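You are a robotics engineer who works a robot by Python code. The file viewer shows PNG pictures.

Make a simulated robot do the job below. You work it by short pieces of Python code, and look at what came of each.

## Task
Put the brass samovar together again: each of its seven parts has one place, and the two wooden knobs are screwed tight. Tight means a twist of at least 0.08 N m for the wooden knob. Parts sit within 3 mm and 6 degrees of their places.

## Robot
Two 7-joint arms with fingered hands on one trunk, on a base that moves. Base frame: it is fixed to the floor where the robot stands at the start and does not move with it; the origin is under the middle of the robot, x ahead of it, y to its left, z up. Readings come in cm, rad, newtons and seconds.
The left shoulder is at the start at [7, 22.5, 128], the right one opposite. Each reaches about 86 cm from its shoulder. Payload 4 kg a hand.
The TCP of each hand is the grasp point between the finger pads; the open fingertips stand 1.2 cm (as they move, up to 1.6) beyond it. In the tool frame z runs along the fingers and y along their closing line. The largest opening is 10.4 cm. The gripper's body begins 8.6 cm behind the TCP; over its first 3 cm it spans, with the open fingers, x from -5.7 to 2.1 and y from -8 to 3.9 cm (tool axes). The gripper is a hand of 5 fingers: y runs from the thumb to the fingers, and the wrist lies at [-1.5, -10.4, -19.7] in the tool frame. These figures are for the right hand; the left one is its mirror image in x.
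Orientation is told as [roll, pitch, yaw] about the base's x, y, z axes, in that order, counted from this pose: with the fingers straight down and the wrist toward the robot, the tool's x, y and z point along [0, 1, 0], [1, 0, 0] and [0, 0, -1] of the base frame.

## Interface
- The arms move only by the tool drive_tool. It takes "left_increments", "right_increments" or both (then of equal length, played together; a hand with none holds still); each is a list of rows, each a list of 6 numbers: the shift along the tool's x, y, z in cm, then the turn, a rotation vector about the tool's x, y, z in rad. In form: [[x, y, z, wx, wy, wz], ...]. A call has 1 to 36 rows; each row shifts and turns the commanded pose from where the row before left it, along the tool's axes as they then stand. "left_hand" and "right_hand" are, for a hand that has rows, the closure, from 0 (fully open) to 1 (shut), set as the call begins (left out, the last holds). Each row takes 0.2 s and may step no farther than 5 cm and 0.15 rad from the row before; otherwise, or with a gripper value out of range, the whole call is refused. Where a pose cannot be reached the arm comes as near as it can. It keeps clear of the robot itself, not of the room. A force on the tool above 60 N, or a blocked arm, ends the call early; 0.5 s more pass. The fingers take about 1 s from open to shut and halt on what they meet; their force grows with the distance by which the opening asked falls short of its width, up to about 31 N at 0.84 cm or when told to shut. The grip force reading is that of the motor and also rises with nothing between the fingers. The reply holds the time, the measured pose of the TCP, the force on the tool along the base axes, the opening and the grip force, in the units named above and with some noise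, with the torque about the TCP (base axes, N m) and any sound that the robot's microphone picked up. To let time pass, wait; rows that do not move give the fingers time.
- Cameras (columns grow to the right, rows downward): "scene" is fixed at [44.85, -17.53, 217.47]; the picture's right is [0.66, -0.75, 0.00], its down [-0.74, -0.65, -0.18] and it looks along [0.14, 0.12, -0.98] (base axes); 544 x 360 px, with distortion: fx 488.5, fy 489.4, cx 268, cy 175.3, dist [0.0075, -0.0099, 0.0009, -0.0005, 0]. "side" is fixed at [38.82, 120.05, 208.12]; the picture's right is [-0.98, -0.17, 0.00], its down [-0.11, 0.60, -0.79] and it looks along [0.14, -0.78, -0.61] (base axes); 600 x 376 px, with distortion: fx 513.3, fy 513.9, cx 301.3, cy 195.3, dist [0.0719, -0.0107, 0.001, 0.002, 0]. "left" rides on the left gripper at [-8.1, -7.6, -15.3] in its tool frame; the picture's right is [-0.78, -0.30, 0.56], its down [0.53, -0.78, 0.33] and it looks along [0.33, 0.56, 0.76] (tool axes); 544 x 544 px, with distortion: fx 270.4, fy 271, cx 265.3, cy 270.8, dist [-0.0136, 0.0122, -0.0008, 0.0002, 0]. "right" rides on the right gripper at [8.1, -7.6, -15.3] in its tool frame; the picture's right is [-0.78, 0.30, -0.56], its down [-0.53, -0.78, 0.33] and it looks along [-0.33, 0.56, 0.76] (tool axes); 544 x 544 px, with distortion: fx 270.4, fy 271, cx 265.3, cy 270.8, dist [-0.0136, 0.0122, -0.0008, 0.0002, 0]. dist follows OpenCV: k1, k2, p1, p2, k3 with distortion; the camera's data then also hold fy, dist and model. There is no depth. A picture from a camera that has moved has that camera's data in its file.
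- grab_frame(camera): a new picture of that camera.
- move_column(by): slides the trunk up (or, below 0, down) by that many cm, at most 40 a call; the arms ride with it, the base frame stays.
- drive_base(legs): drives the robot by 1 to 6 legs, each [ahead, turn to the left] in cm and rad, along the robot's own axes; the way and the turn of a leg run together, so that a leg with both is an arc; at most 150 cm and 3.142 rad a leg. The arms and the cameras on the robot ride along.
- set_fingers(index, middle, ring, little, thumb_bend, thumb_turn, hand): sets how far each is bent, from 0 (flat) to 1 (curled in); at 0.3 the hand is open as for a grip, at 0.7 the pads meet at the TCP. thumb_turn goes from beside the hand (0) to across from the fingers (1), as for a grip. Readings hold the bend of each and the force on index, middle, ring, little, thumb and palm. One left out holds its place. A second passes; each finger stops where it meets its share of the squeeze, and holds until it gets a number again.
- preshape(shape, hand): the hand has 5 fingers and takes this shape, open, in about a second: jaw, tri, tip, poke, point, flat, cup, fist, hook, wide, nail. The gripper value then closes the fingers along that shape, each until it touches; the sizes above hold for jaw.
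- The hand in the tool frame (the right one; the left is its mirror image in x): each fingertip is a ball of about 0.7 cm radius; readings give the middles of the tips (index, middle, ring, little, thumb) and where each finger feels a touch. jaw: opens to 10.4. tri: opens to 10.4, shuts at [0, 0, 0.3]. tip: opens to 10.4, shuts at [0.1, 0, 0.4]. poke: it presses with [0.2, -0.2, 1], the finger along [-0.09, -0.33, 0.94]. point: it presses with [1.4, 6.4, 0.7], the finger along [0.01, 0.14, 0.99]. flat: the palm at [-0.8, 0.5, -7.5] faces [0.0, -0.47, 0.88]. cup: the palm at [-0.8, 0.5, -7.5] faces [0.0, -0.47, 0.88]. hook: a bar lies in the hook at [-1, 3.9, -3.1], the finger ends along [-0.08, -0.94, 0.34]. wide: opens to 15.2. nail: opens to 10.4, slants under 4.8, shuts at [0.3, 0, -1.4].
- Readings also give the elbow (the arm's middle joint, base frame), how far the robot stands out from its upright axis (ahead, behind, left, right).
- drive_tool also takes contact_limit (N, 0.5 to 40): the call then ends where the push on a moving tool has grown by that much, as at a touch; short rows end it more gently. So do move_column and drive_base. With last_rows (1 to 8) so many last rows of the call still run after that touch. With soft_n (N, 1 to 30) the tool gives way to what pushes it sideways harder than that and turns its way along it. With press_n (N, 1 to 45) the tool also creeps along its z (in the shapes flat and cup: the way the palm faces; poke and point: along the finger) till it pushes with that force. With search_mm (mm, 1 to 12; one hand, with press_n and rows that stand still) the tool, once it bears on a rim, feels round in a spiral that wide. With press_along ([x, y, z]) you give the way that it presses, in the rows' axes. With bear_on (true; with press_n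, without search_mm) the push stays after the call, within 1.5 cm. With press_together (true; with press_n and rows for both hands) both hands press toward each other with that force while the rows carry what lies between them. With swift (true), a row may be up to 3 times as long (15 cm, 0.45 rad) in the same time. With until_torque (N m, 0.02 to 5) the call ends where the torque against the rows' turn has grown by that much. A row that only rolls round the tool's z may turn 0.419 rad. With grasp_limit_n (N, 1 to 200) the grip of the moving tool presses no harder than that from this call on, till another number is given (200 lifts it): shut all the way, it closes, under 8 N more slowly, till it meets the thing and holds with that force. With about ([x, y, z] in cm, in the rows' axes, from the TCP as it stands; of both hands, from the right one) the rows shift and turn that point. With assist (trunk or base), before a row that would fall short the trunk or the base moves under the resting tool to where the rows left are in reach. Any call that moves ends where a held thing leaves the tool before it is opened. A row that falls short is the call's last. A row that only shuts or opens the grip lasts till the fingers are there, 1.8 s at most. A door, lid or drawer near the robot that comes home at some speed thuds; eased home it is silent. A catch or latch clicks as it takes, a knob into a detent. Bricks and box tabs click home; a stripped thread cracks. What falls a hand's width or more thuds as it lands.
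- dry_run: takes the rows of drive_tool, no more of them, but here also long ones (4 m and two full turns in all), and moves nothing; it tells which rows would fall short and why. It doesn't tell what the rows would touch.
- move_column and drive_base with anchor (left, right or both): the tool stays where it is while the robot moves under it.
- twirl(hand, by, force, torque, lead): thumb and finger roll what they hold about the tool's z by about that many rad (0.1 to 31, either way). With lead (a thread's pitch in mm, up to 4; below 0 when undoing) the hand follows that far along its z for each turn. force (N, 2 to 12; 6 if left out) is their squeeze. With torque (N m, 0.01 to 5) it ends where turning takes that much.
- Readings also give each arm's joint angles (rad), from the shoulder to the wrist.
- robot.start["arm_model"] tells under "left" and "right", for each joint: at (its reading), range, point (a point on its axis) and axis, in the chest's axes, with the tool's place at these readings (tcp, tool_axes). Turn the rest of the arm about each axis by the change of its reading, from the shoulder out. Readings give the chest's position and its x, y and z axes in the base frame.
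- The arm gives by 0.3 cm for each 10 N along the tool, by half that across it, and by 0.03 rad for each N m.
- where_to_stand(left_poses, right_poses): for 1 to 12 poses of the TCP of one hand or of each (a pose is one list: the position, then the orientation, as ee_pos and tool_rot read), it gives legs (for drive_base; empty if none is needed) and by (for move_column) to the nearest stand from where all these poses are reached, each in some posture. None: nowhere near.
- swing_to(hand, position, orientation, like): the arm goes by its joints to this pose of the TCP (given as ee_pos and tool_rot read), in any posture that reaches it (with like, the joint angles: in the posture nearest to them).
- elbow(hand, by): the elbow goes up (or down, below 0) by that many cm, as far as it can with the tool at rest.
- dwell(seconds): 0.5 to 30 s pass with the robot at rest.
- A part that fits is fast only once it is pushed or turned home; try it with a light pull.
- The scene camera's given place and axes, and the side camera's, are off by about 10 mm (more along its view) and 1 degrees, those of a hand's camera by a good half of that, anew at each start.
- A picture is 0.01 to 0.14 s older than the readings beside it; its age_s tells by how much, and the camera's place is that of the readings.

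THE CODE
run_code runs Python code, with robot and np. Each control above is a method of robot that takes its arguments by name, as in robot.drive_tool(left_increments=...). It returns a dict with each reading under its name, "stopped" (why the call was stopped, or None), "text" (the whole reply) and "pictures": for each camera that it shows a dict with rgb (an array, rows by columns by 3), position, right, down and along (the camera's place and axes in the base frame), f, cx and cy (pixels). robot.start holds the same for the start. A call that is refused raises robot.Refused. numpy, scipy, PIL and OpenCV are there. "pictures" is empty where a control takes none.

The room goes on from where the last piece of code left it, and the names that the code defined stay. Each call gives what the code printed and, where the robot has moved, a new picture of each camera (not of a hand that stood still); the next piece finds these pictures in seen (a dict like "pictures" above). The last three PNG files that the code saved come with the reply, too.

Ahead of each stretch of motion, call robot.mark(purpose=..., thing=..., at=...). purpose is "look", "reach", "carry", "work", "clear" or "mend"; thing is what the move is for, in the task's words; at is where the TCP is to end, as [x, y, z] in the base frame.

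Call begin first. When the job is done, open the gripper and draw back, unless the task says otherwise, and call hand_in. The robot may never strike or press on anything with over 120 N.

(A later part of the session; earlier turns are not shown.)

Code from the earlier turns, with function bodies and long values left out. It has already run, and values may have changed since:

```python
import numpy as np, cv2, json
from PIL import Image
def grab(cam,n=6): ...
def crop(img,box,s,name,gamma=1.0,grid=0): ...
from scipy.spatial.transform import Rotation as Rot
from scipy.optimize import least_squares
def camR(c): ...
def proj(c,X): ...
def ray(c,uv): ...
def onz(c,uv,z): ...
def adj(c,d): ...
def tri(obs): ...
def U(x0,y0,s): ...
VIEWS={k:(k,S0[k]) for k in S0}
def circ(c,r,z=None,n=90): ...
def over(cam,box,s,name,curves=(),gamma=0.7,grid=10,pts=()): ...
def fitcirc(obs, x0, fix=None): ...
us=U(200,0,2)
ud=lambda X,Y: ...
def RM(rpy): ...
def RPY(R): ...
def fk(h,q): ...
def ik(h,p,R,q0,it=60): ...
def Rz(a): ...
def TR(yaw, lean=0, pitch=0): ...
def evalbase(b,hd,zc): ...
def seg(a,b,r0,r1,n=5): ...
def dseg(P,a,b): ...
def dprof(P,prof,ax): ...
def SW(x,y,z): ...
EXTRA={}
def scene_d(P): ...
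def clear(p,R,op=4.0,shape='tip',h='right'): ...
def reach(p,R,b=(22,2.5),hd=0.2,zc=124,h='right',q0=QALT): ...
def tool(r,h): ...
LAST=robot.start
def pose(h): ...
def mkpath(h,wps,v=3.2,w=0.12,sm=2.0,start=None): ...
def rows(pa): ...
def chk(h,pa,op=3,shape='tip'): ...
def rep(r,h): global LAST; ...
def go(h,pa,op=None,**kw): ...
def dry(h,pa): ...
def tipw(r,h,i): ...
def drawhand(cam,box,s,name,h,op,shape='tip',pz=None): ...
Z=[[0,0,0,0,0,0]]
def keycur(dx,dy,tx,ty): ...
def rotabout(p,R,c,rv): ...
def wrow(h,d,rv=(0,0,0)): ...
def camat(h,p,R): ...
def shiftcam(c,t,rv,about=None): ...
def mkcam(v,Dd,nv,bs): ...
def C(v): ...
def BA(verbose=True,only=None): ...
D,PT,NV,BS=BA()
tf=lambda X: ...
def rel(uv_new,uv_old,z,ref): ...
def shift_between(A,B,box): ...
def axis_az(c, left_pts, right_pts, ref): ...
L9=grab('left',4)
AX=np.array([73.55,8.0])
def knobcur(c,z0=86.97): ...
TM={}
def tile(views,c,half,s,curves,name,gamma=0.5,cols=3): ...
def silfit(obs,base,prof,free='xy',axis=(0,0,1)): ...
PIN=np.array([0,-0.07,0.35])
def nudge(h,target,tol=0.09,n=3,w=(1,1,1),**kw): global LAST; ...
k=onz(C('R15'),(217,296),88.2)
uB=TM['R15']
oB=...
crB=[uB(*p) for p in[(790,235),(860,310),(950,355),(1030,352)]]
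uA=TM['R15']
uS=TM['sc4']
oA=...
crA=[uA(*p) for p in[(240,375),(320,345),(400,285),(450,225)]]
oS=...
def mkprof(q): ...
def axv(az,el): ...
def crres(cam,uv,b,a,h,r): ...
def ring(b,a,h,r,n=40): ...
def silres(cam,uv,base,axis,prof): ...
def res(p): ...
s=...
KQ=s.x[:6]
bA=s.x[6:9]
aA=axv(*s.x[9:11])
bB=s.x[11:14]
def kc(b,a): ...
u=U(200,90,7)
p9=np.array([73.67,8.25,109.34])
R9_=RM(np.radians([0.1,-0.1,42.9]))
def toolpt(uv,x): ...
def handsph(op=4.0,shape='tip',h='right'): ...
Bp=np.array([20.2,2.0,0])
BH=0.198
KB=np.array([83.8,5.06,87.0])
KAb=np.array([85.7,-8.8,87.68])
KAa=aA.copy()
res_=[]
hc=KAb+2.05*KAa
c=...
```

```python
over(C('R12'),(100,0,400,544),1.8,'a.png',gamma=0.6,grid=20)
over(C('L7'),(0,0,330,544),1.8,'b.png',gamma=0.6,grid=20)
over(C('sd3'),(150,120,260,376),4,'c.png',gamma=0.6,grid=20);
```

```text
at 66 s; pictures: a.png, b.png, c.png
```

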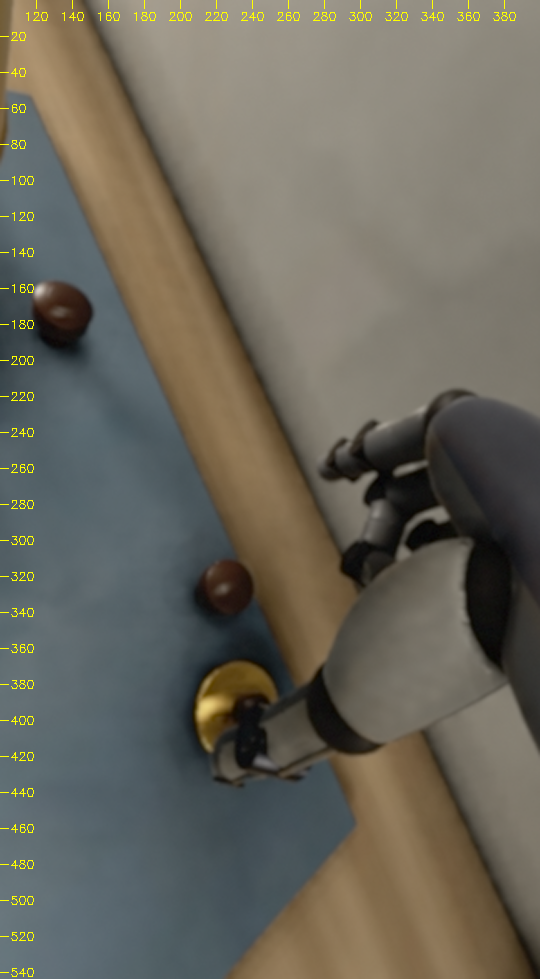

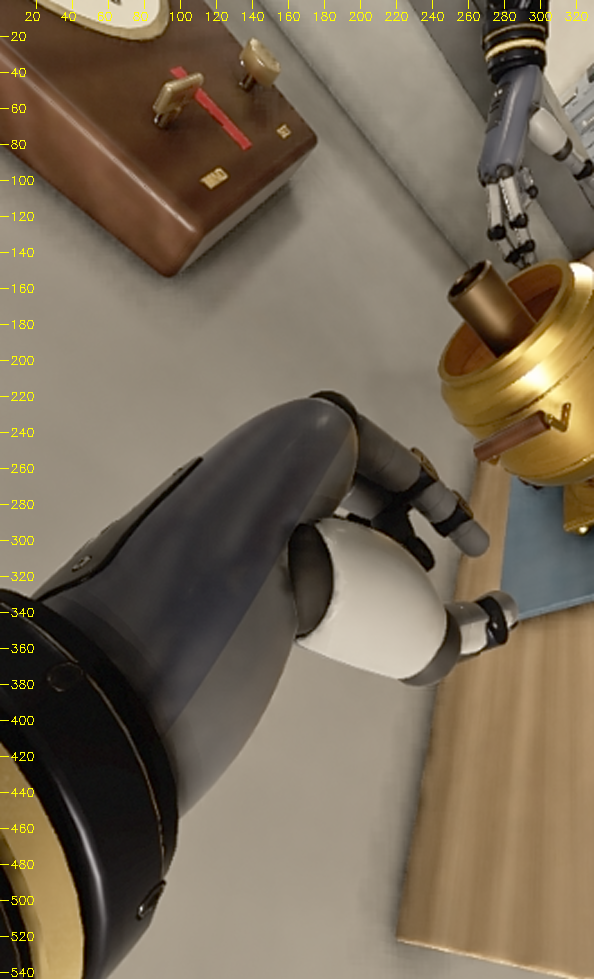

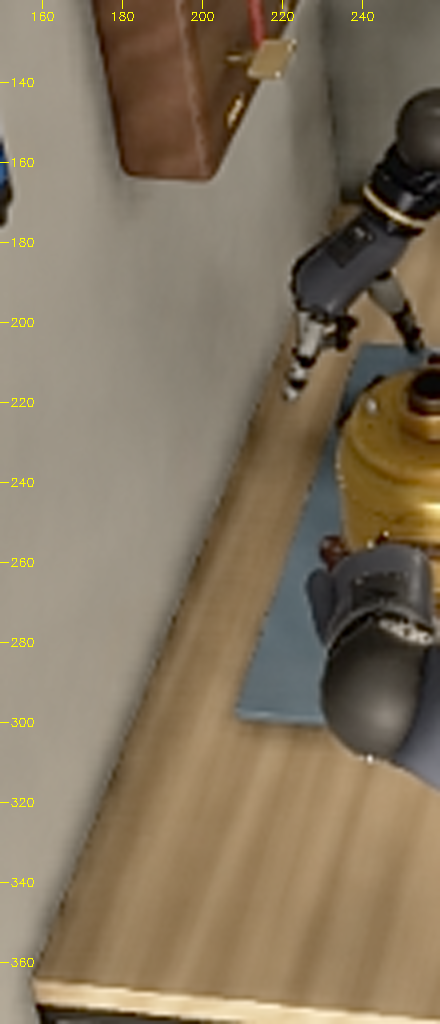

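```python
ua_=U(100,0,1.8); ub_=U(0,0,1.8); uc_=U(150,120,4)
print(onz(C('R12'),[ua_(85,0),ua_(240,360),ua_(330,545),ua_(440,770),ua_(530,955)],86.6))
print('clock back',tri([(C('L7'),ub_(170,278)),(C('sd3'),uc_(124,175))]),'front',tri([(C('L7'),ub_(197,236)),(C('sd3'),uc_(210,181))]))
print('key',tri([(C('L7'),ub_(182,92)),(C('sd3'),uc_(272,58)),(C('scene'),us(281,79))]))
print('table corner',onz(C('L7'),ub_(398,938),86.6))
```

```text
[[ 93.63239935  31.3642701   86.6       ]
 [ 94.77253535   3.20453735  86.6       ]
 [ 96.0790047  -10.00813409  86.6       ]
 [ 97.63294553 -25.41199464  86.6       ]
 [ 98.79568563 -37.35253996  86.6       ]]
clock back [ 95.89938125   5.7479534  125.08663435] front [ 89.64039565   5.92356662 125.26518861]
key [ 86.34732491  -0.78303522 131.82603372]
table corner [92.14050086 44.81842786 86.6       ]
at 66 s; pictures: none, as the robot has not moved
```

```python
_sd=scene_d
def scene_d(P):
    o=_sd(P); o['wall']=(95.9-0.095*(P[:,1]-5.7))-P[:,0]; o['table']=o['table']-0.35
    return o
EXTRA['knobA']=lambda P:dseg(P,KAb+0.6*KAa,KAb+2.1*KAa)-1.4
RB=TR(85,17)
PT3=np.array([0,-0.15,0.37])
gB=KB+[0,0,2.05]-RB@PT3
p,R=pose('right')
pa=mkpath('right',[(p+[0.2,-0.2,3.5],R,1.6),([86,-9,96],TR(56,7),2.5)]); chk('right',pa,0.5,'tip'); print(clear(*pa[-1],10.4,'tri'))
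pb=mkpath('right',[([84.8,-3,94],TR(78,15),2.2),(gB+[0.25,-0.3,3.3],RB,2.2)],start=pa[-1]); chk('right',pb,5,'tri')
pc=mkpath('right',[(gB,RB,1.0)],start=pb[-1]); chk('right',pc,4.2,'tri')
dry('right',pa+pb[1:]+pc[1:])
```

```text
7 rows; clearance {'body': 7.9, 'handle': 4.2, 'tap': 18.6, 'wall': 4.2, 'clock': 7.4, 'door': 22.2, 'table': 1.3, 'crown': 14.4, 'cap': 2.0, 'key': 17.9, 'knobA': 0.5}
{'body': 10.9, 'handle': 9.2, 'tap': 23.4, 'wall': 4.2, 'clock': 7.4, 'door': 22.2, 'table': 7.8, 'crown': 16.3, 'cap': 5.3, 'key': 23.1, 'knobA': 6.9}
10 rows; clearance {'body': 2.6, 'handle': 4.5, 'tap': 16.1, 'wall': 2.6, 'clock': 7.3, 'door': 22.2, 'table': 4.4, 'crown': 17.9, 'cap': 5.6, 'key': 19.4, 'knobA': 3.4}
6 rows; clearance {'body': 2.5, 'handle': 1.6, 'tap': 16.1, 'wall': 2.6, 'clock': 9.9, 'door': 35.9, 'table': 1.1, 'crown': 21.2, 'cap': 14.0, 'key': 18.0, 'knobA': 6.5}
every row is in reach
right fingertips at the last pose, as now bent (base frame): [[83.8, 5.9, 89.0], [86.1, 4.6, 93.6], [87.9, 4.0, 94.0], [89.2, 3.9, 94.2], [83.8, 4.1, 89.1]]
at 66 s; pictures: scene, side
```

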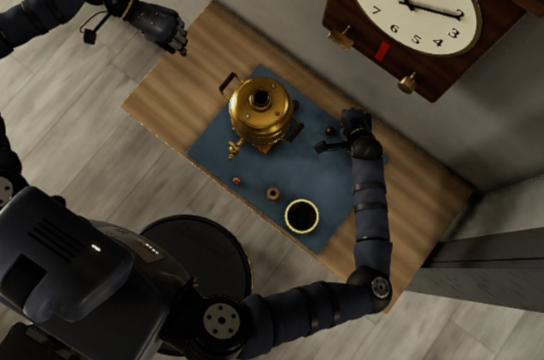

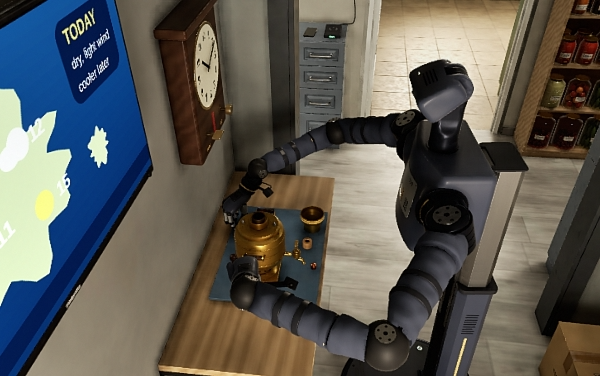

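```python
RB=TR(88,15); gB=KB+[0,0,2.05]-RB@PT3
print(clear(gB,RB,4.2,'tri'))
robot.mark(purpose='reach',thing='wooden knob',at=gB.round(1).tolist())
r=go('right',pa,op=0.8)
R16=grab('right',6); VIEWS['R16']=('right',R16)
r=rep(robot.preshape(shape='tri',hand='right'),'right')
pb=mkpath('right',[([84.8,-3,94],TR(79,13),2.2),(gB+[0.2,-0.2,3.2],RB,2.0)]); chk('right',pb,5,'tri')
r=go('right',pb,op=4.2,contact_limit=None) if False else go('right',pb,op=4.2)
R17=grab('right',8); VIEWS['R17']=('right',R17)
KQ=np.array([0.71,1.55,1.2,2.57,1.28,3.03]); KPROF=mkprof(KQ); ez=np.array([0,0,1.])
tile(['R16','R17'],KB+[0,0,1.6],3.0,600,kc(KB,ez),'a.png',cols=2,gamma=0.5)
tile(['R16'],KAb+1.5*KAa,3.0,600,kc(KAb,KAa),'b.png',cols=1,gamma=0.5)
```

```text
{'body': 2.5, 'handle': 1.4, 'tap': 16.3, 'wall': 2.9, 'clock': 13.0, 'door': 36.6, 'table': 1.1, 'crown': 20.9, 'cap': 14.0, 'key': 17.8, 'knobA': 6.5}
t 67.4 stopped None
right pos [86.2, -8.98, 95.89] rot [ 7.   0.1 56.2] F [0.0, 0.3, 0.7] M [-0.01, -0.01, 0.0] open 0.64 grip 0.0 ff [0.0, 0.0, 0.1, 0.0, 0.1, 0.1]
   q [1.065, 0.792, -1.134, 1.283, 1.597, -0.976, -0.445] elbow [57.4, -36.09, 117.42] tips [[0.09, 1.12, 0.39], [-0.77, -0.42, -4.69], [-2.51, -0.75, -5.68], [-3.65, -0.85, -6.28], [-0.02, -1.25, 0.3]]
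   right joints allow a turn about the tool's z of [2.967, -1.047]
t 68.3 stopped None
right pos [86.26, -8.99, 95.87] rot [ 7.   0.1 56.1] F [0.4, 0.9, -0.2] M [-0.01, 0.0, 0.03] open 9.23 grip 0.0 ff [0.1, 0.0, 0.1, 0.1, 0.0, 0.1]
   q [1.065, 0.792, -1.134, 1.281, 1.597, -0.976, -0.443] elbow [57.4, -36.09, 117.42] tips [[0.85, 5.83, 0.35], [-0.95, 5.25, 0.36], [-2.51, -0.75, -5.68], [-3.65, -0.85, -6.28], [-0.03, -5.73, 0.21]]
10 rows; clearance {'body': 2.3, 'handle': 4.2, 'tap': 15.9, 'wall': 2.7, 'clock': 7.3, 'door': 22.2, 'table': 4.3, 'crown': 18.1, 'cap': 5.4, 'key': 19.1, 'knobA': 3.4}
t 70.9 stopped None
right pos [84.08, 4.98, 92.76] rot [14.9 -0.2 87.7] F [0.5, 1.1, 0.2] M [-0.01, 0.02, 0.01] open 4.29 grip 0.1 ff [0.0, 0.1, 0.1, 0.0, 0.1, 0.1]
   q [1.168, 0.237, -1.107, 0.592, 1.758, -1.337, -1.084] elbow [62.26, -18.71, 116.2] tips [[0.95, 2.78, 0.42], [-0.89, 2.87, 0.37], [-2.51, -0.75, -5.68], [-3.65, -0.85, -6.28], [0.0, -2.92, 0.28]]
   right joints allow a turn about the tool's z of [2.618, 0.0]
at 71 s; pictures: scene, right, side, a.png, b.png
```

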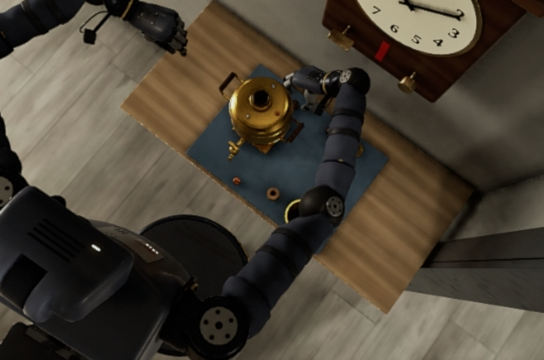

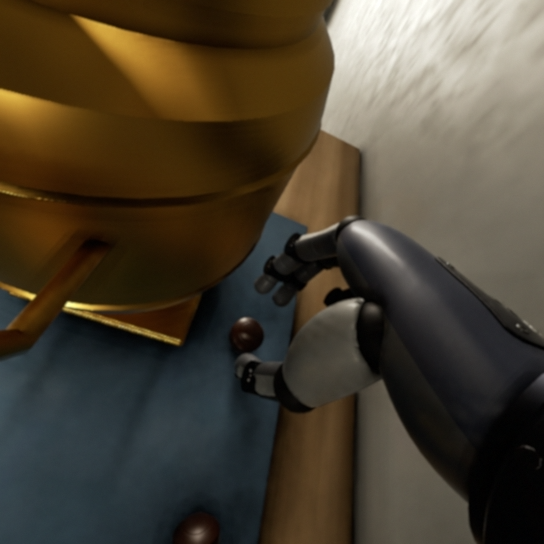

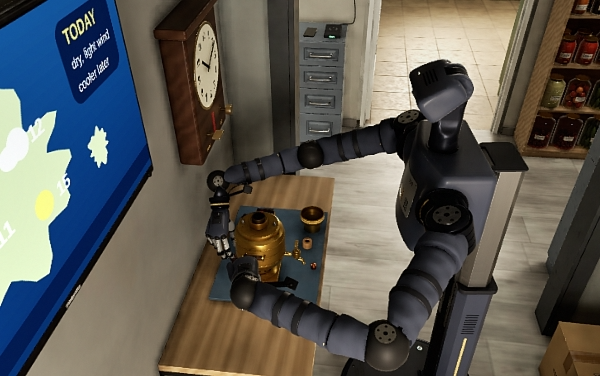

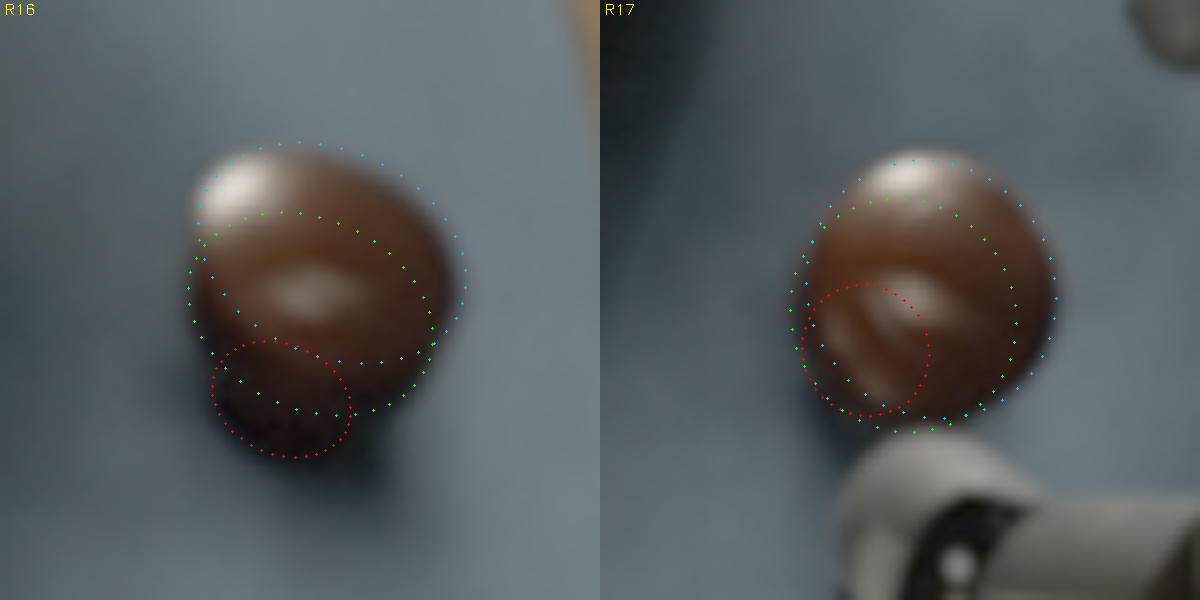

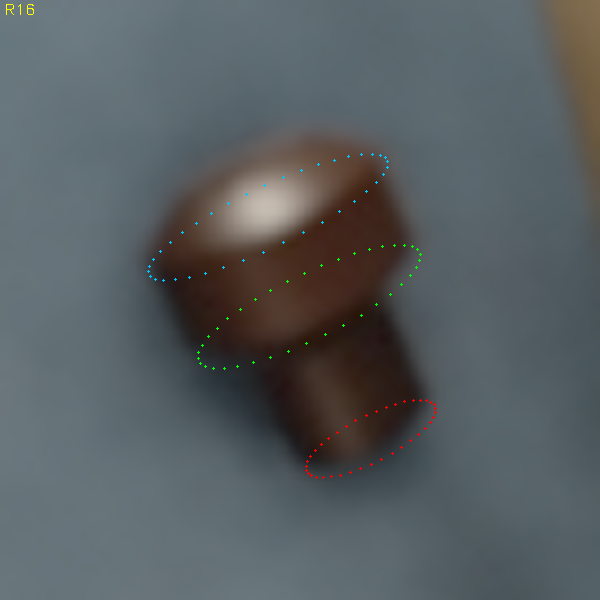

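```python
KB=np.array([83.8,5.09,87.0]); gB=KB+[0,0,2.05]-RB@PT3
pc=mkpath('right',[(gB,RB,1.0)])
r=go('right',pc,contact_limit=5)
print('err',(gB-pose('right')[0]).round(2))
R18=grab('right',8); VIEWS['R18']=('right',R18)
pw=[tipw(LAST,'right',i) for i in(0,1,4)]; print(np.round(pw,2))
tile(['R18'],KB+[0,0,2],4.0,800,kc(KB,ez)+[np.array(pw)],'a.png',cols=1,gamma=0.5)
```

```text
t 72.9 stopped None
right pos [83.65, 5.22, 89.22] rot [15.  -0.1 88.2] F [1.4, 0.9, 0.5] M [-0.02, -0.02, 0.03] open 4.29 grip 0.0 ff [0.0, 0.0, 0.1, 0.0, 0.0, 0.0]
   q [1.141, 0.171, -1.094, 0.45, 1.749, -1.318, -1.19] elbow [61.9, -16.59, 115.66] tips [[0.95, 2.78, 0.42], [-0.89, 2.87, 0.37], [-2.51, -0.75, -5.68], [-3.65, -0.85, -6.28], [0.0, -2.92, 0.28]]
   right joints allow a turn about the tool's z of [2.618, 0.0]
err [0.25 0.02 0.19]
[[82.71  8.03 89.07]
 [84.5   8.07 88.64]
 [83.48  2.3  88.94]]
at 73 s; pictures: scene, right, side, a.png
```

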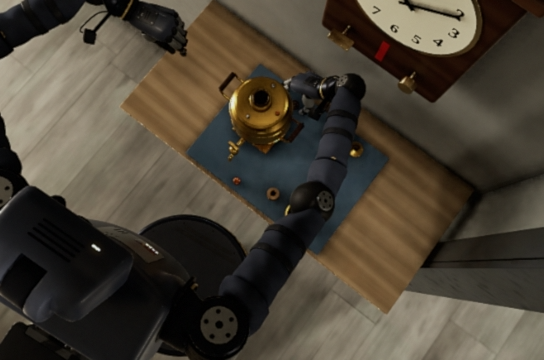

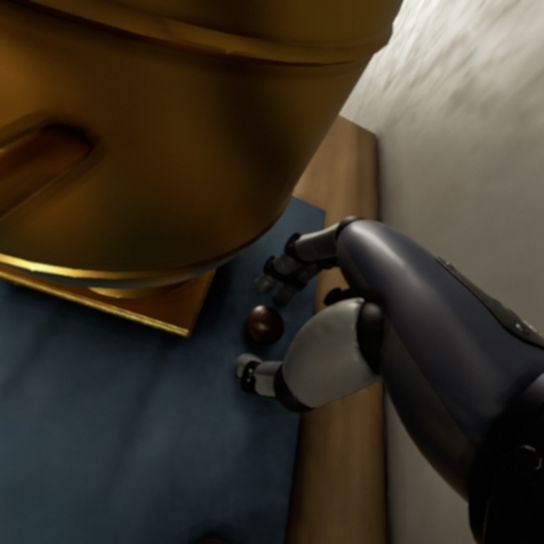

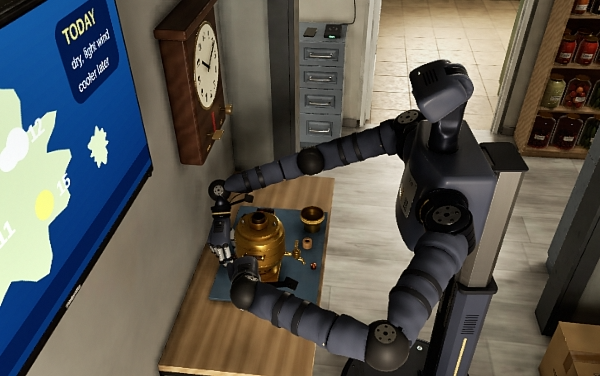

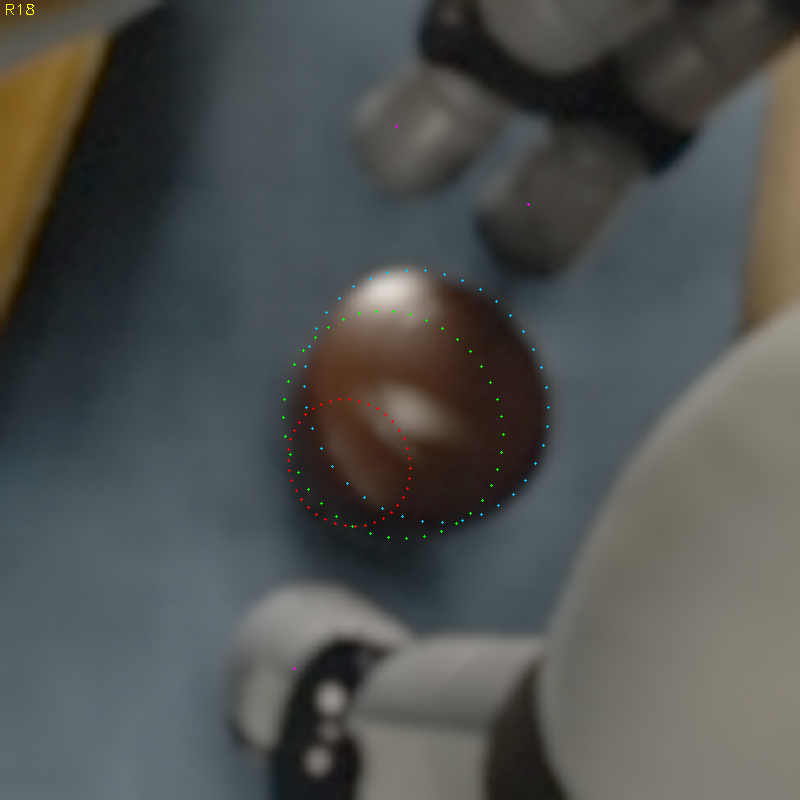

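```python
PT3=np.array([0,0.0,0.37]); gB=KB+[0,0,2.07]-RB@PT3
nudge('right',gB,0.1,2)
r=go('right',Z,op=2.6,grasp_limit_n=4)
R19=grab('right',8); VIEWS['R19']=('right',R19)
pw=[tipw(LAST,'right',i) for i in(0,1,4)]; print(np.round(pw,2),[round(np.linalg.norm((x-KB)[:2]),2) for x in pw])
tile(['R19'],KB+[0,0,2],4.0,800,kc(KB,ez)+[np.array(pw)],'a.png',cols=1,gamma=0.5)
```

```text
err [ 0.25 -0.13  0.21]
  err [-0.1  -0.02 -0.03]
  err [-0.07 -0.02 -0.1 ]
t 75.6 stopped None
right pos [83.98, 5.07, 89.52] rot [15.  -0.2 88. ] F [0.1, -0.3, 0.5] M [-0.01, 0.03, -0.02] open 2.65 grip 0.1 ff [0.0, 0.0, 0.0, 0.0, 0.0, 0.0]
   q [1.148, 0.166, -1.091, 0.435, 1.749, -1.325, -1.197] elbow [61.76, -16.44, 115.88] tips [[0.9, 1.96, 0.42], [-0.98, 1.96, 0.42], [-2.5, -0.67, -5.5], [-3.65, -0.85, -6.28], [0.02, -2.08, 0.32]]
   left_mean force [-0.06, -0.04, -0.06]
   right_mean force [0.04, -0.18, 0.05]
   right joints allow a turn about the tool's z of [2.618, 0.0]
[[83.07  7.06 89.36]
 [84.89  7.   88.87]
 [83.81  3.   89.21]] [np.float64(2.1), np.float64(2.2), np.float64(2.09)]
at 76 s; pictures: scene, right, side, a.png
```

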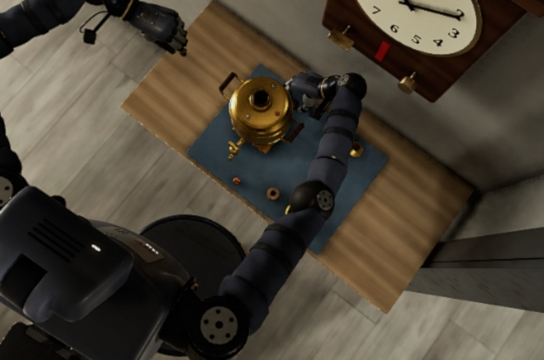

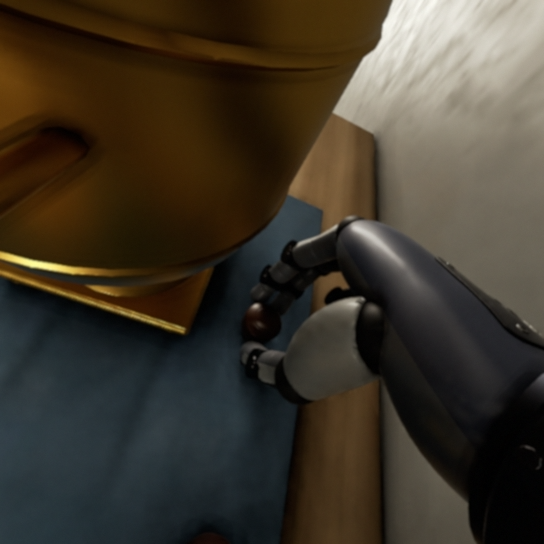

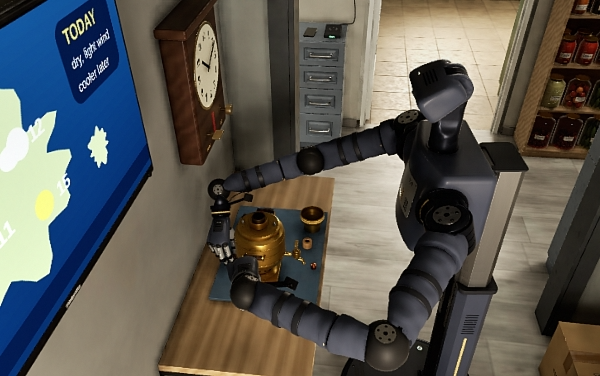

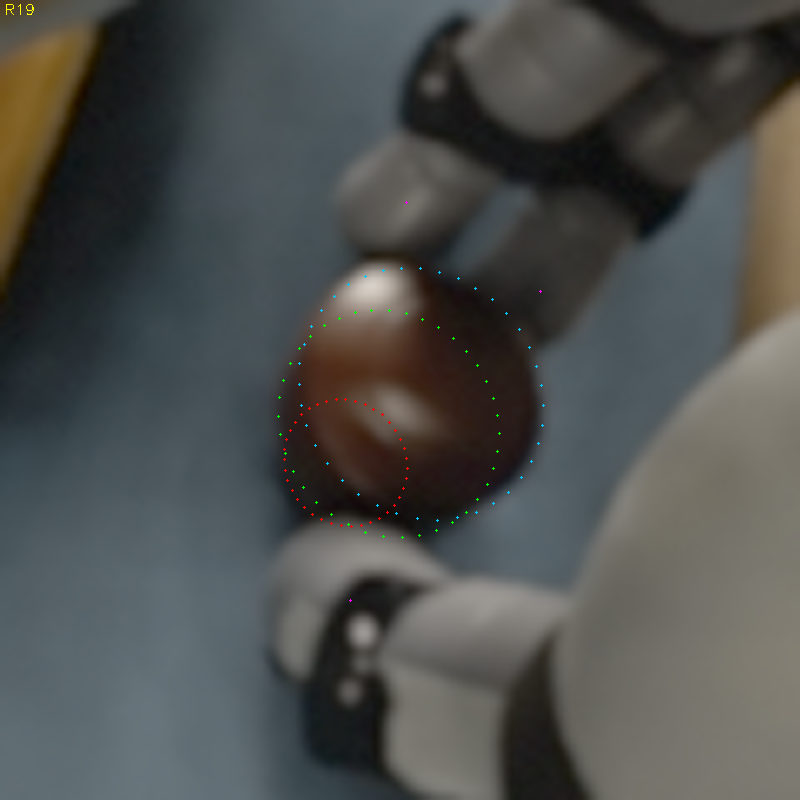

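```python
r=go('right',[wrow('right',[-0.1,0.03,-0.12])]+Z*5,op=0,grasp_limit_n=4)
R20=grab('right',8); VIEWS['R20']=('right',R20); stKB=LAST
pw=[tipw(LAST,'right',i) for i in(0,1,4)]; print(np.round(pw,2),[round(np.linalg.norm((x-KB)[:2]),2) for x in pw])
tile(['R20'],KB+[0,0,2],4.0,800,kc(KB,ez)+[np.array(pw)],'a.png',cols=1,gamma=0.5)
```

```text
t 77.0 stopped None
right pos [83.79, 5.09, 89.27] rot [15.  -0.2 88. ] F [0.9, -0.4, -0.2] M [0.0, -0.01, -0.02] open 2.15 grip 3.8 ff [2.0, 1.7, 0.1, 0.0, 3.4, 0.1]
   q [1.143, 0.173, -1.091, 0.45, 1.747, -1.321, -1.19] elbow [61.88, -16.65, 115.73] tips [[0.81, 1.74, 0.45], [-0.89, 1.75, 0.27], [-2.5, -0.61, -6.21], [-3.67, -0.8, -6.69], [0.04, -1.87, 0.27]]
   left_mean force [0.12, -0.16, -0.22]
   right_mean force [0.33, 0.17, -0.09]
   right_touch [[0.62, 1.11, 0.33], [-0.59, 1.2, 0.37], None, None, [-0.09, -1.24, 0.22]]
   right joints allow a turn about the tool's z of [2.618, 0.0]
[[82.95  6.86 89.05]
 [84.64  6.81 88.79]
 [83.62  3.23 89.01]] [np.float64(1.96), np.float64(1.92), np.float64(1.87)]
at 77 s; pictures: scene, right, side, a.png
```

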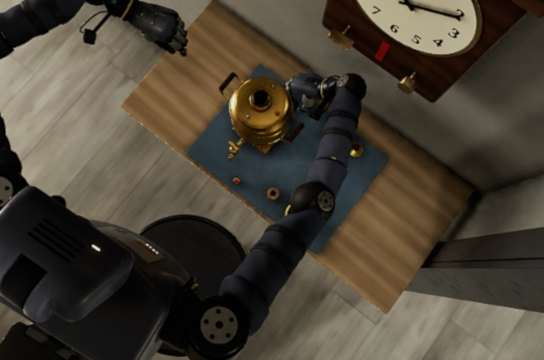

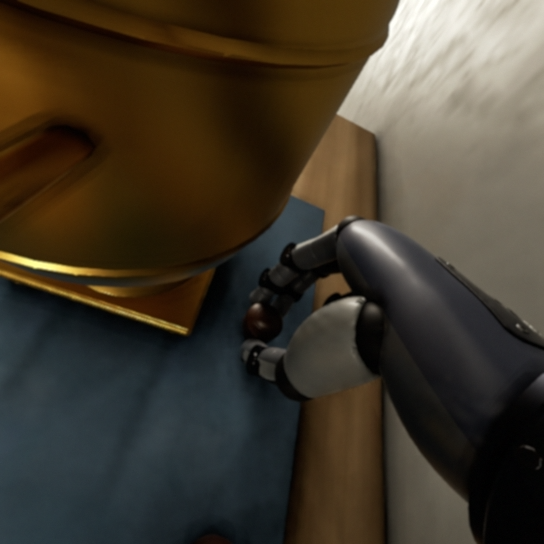

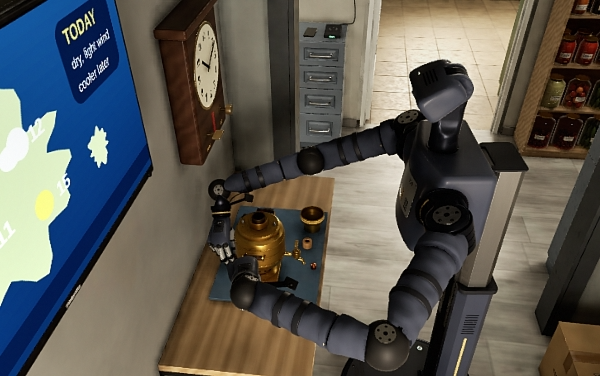

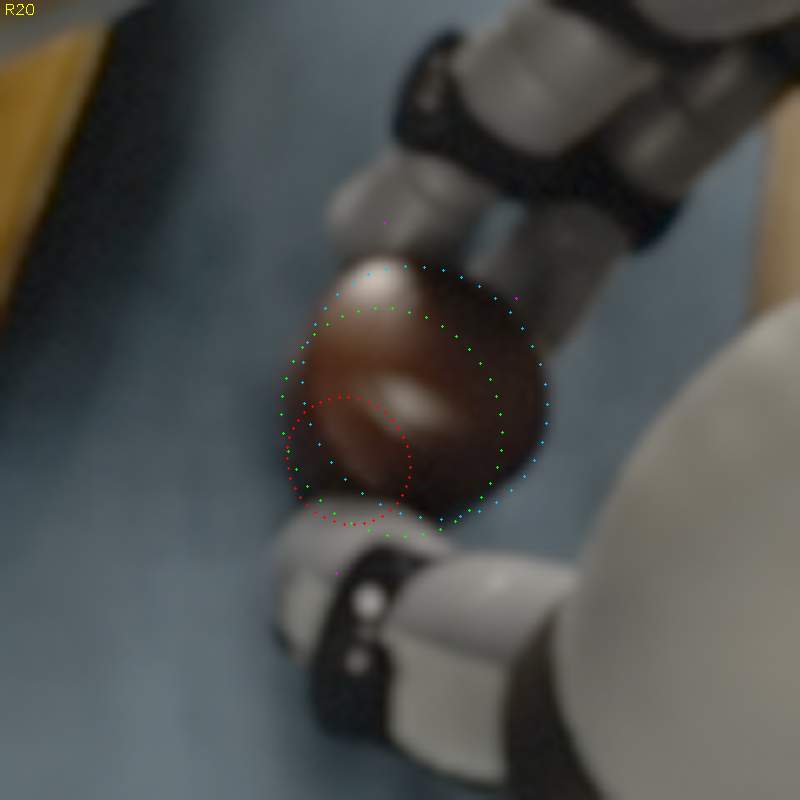

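```python
NV['L11']=NV['L7']
tile(['L11','sc3','sd3'],np.r_[AX,108.4],6.5,600,[],'b.png',gamma=0.8,cols=3)
del EXTRA['knobA']
EXTRA['knobA']=lambda P:dseg(P,KAb+0.6*KAa,KAb+2.1*KAa)-1.4
pG,RG=tool(stKB,'right'); kB_t=RG.T@(np.array([83.8,5.14,87.0])-pG); kBa_t=RG.T@ez; print(kB_t,kBa_t)
SBk=SW(4.75,0,107.95)
for yw in(50,55,60,65,70):
    R=TR(yw,15); c=clear(SBk-R@kB_t,R,3.2,'tri'); print(yw,c['body'],c['clock'],clear(SBk+[0,0,3]-R@kB_t,R,3.2,'tri')['clock'])
RS=TR(62,15); hov=SBk+[0,0,2.0]-RS@kB_t
p,R=pose('right')
pa=mkpath('right',[(p+[0.2,-0.2,3],R,1.0),([84.8,-5,95],TR(80,15),2.0),([81,-10,106],TR(66,15),2.2),([78.5,-4,114],RS,2.2),(hov+[0,-1.5,1.6],RS,2.0),(hov,RS,1.0)],sm=2.5)
chk('right',pa,2.2,'tri'); dry('right',pa)
print(min(min(v.min() for k_,v in scene_d(np.array([p_+R_@kB_t])).items() if k_ in('body','handle')) for p_,R_ in pa))
```

```text
[-0.59597931  0.04123725  2.19057256] [ 0.25901074  0.00399999 -0.96586616]
50 0.1 4.5 3.6
55 0.3 3.6 2.7
60 0.6 2.7 1.8
65 0.8 1.8 0.9
70 1.0 0.8 0.0
29 rows; clearance {'body': 1.5, 'handle': 1.2, 'tap': 15.8, 'wall': 2.9, 'clock': 1.8, 'door': 20.5, 'table': 1.0, 'crown': 18.0, 'cap': 8.7, 'key': 16.6, 'knobA': 4.2}
every row is in reach
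right fingertips at the last pose, as now bent (base frame): [[78.3, 10.3, 112.2], [79.7, 9.5, 111.8], [81.5, 5.9, 117.7], [82.6, 5.3, 117.9], [77.3, 6.8, 112.1]]
2.0336055047115646
at 77 s; pictures: scene, side, b.png
```

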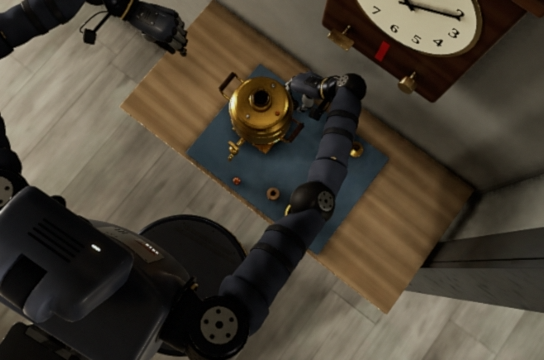

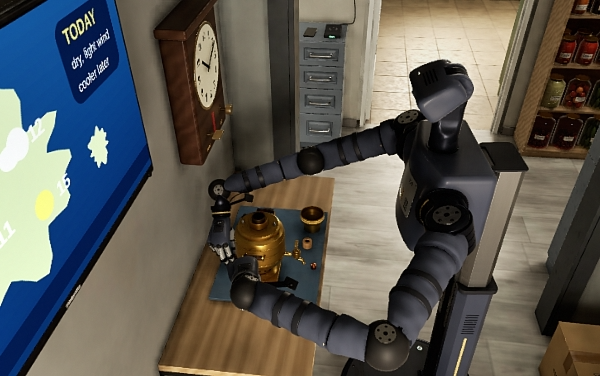

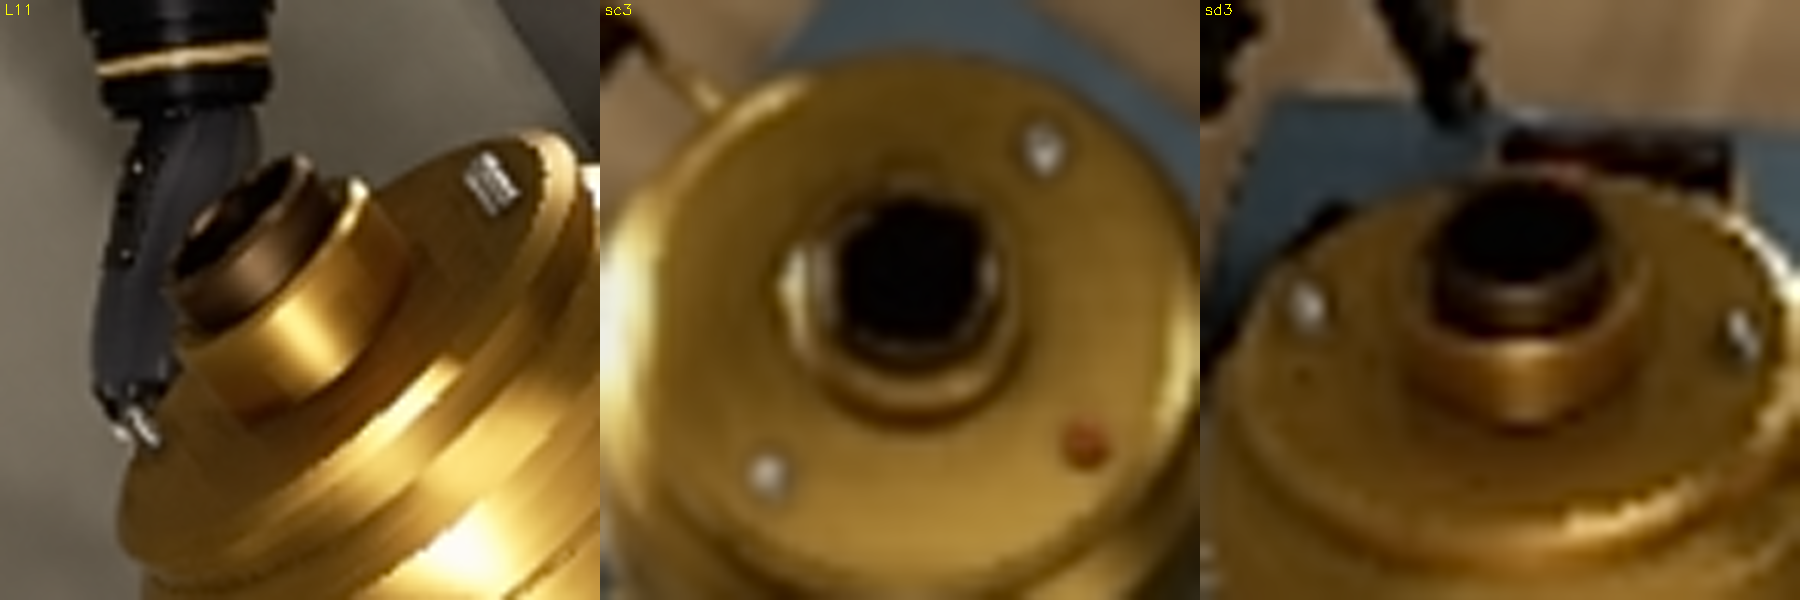

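```python
tB=tri([(C('L11'),TM['L11'](135,425)),(C('sc3'),TM['sc3'](1044,150)),(C('sd3'),TM['sd3'](1306,305))])
tF=tri([(C('L11'),TM['L11'](490,182)),(C('sc3'),TM['sc3'](768,474)),(C('sd3'),TM['sd3'](1743,335))])
tC=tri([(C('L11'),TM['L11'](240,225)),(C('sc3'),TM['sc3'](912,272)),(C('sd3'),TM['sd3'](1525,232))])
tP=onz(C('sc3'),TM['sc3'](1085,446),108.3)
print(tB,tF,tC,tP)
SBk=np.array([tB[0],tB[1],107.95]); RS=TR(59,15); hov=SBk+[0,0,2.0]-RS@kB_t
robot.mark(purpose='carry',thing='wooden knob',at=(hov-[0,0,1.3]).round(1).tolist())
p,R=pose('right')
pa=mkpath('right',[(p+[0.3,-0.3,3],R,1.0),([84.8,-5,95],TR(80,15),2.0),([80.5,-10,106],TR(64,15),2.2),([78,-4,113.8],RS,2.2),(hov+[0,-1.8,1.4],RS,2.0),(hov,RS,1.0)],sm=2.5)
chk('right',pa,2.2,'tri')
r=go('right',pa)
R21=grab('right',8); VIEWS['R21']=('right',R21); L12=grab('left',8); VIEWS['L12']=('left',L12); NV['L12']=NV['L7']; sd4=grab('side',10); VIEWS['sd4']=('side',sd4)
p,R=pose('right'); kb=p+R@kB_t; ka=R@kBa_t; print(kb,ka)
def stc(c): return [circ(c,0.33,107.95,20),circ(c,0.33,108.9,20)]
tile(['R21','L12','sd4'],SBk+[0,0,2.2],3.6,600,kc(kb,ka)+stc(SBk),'a.png',gamma=0.55)
```

```text
[ 78.3005036    8.43516305 108.45360553] [ 68.68988731   7.86715053 108.43194736] [ 73.46065429   8.00874644 110.73947549] [ 73.69558788   3.19062645 108.3       ]
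29 rows; clearance {'body': 1.4, 'handle': 1.2, 'tap': 15.9, 'wall': 2.8, 'clock': 2.3, 'door': 20.5, 'table': 1.0, 'crown': 17.7, 'cap': 8.7, 'key': 16.6, 'knobA': 4.1}
t 83.2 stopped None
right pos [78.21, 8.52, 112.3] rot [15.1  0.1 59.2] F [-0.1, -0.4, -0.1] M [0.01, -0.03, 0.04] open 2.15 grip 3.5 ff [1.8, 1.5, 0.0, 0.0, 3.1, 0.0]
   q [1.361, 0.574, -1.168, 1.51, 1.569, -1.183, 0.117] elbow [62.44, -29.27, 123.08] tips [[0.81, 1.74, 0.45], [-0.89, 1.75, 0.27], [-2.44, -0.63, -6.16], [-3.73, -0.71, -6.75], [0.04, -1.87, 0.27]]
   right_touch [[0.75, 1.03, 0.25], [-0.63, 1.19, 0.4], None, None, [-0.11, -1.34, 0.35]]
   right joints allow a turn about the tool's z of [2.793, -1.396]
[ 78.23393728   8.54845123 110.02973184] [0.00393228 0.00464077 0.9999815 ]
at 83 s; pictures: scene, right, side, a.png
```

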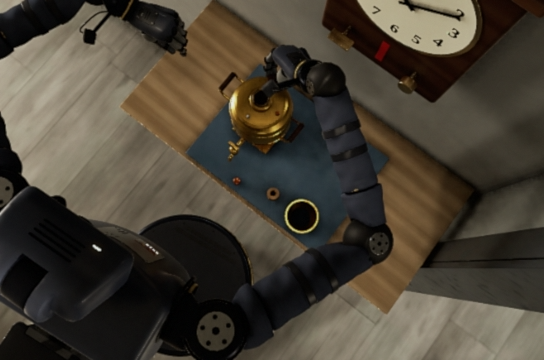

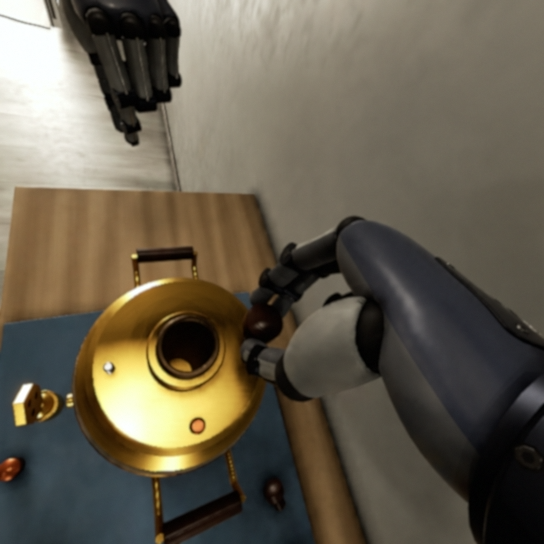

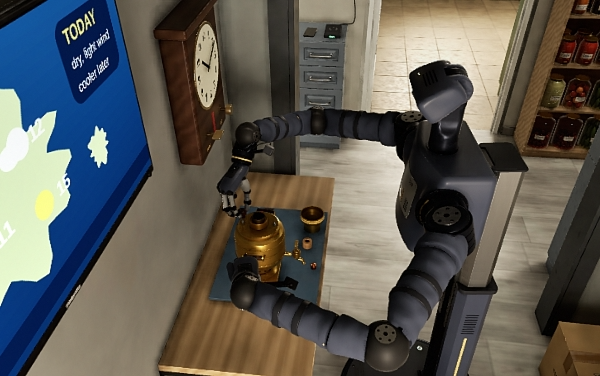

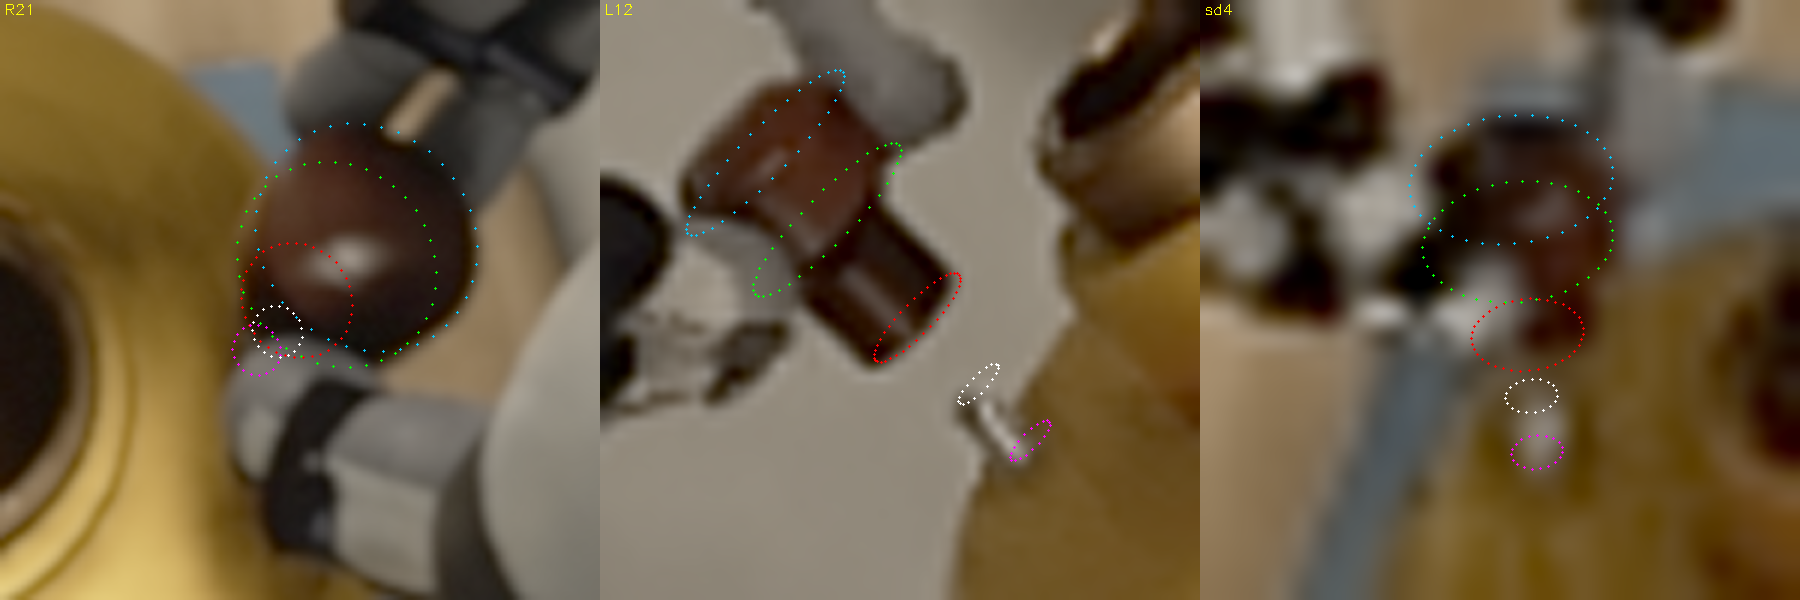

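```python
tile(['L12'],SBk+[0,0,1.6],2.2,900,[],'a.png',gamma=0.6,cols=1)
over(C('R21'),(90,290,300,450),5,'b.png',[circ(AX,1.6,110.75),circ(AX,2.55,108)],gamma=0.9,pts=[np.r_[tF[:2],108.9],np.r_[tP[:2],108.7],np.r_[tB[:2],108.9]]);
```

```text
at 83 s; pictures: a.png, b.png
```

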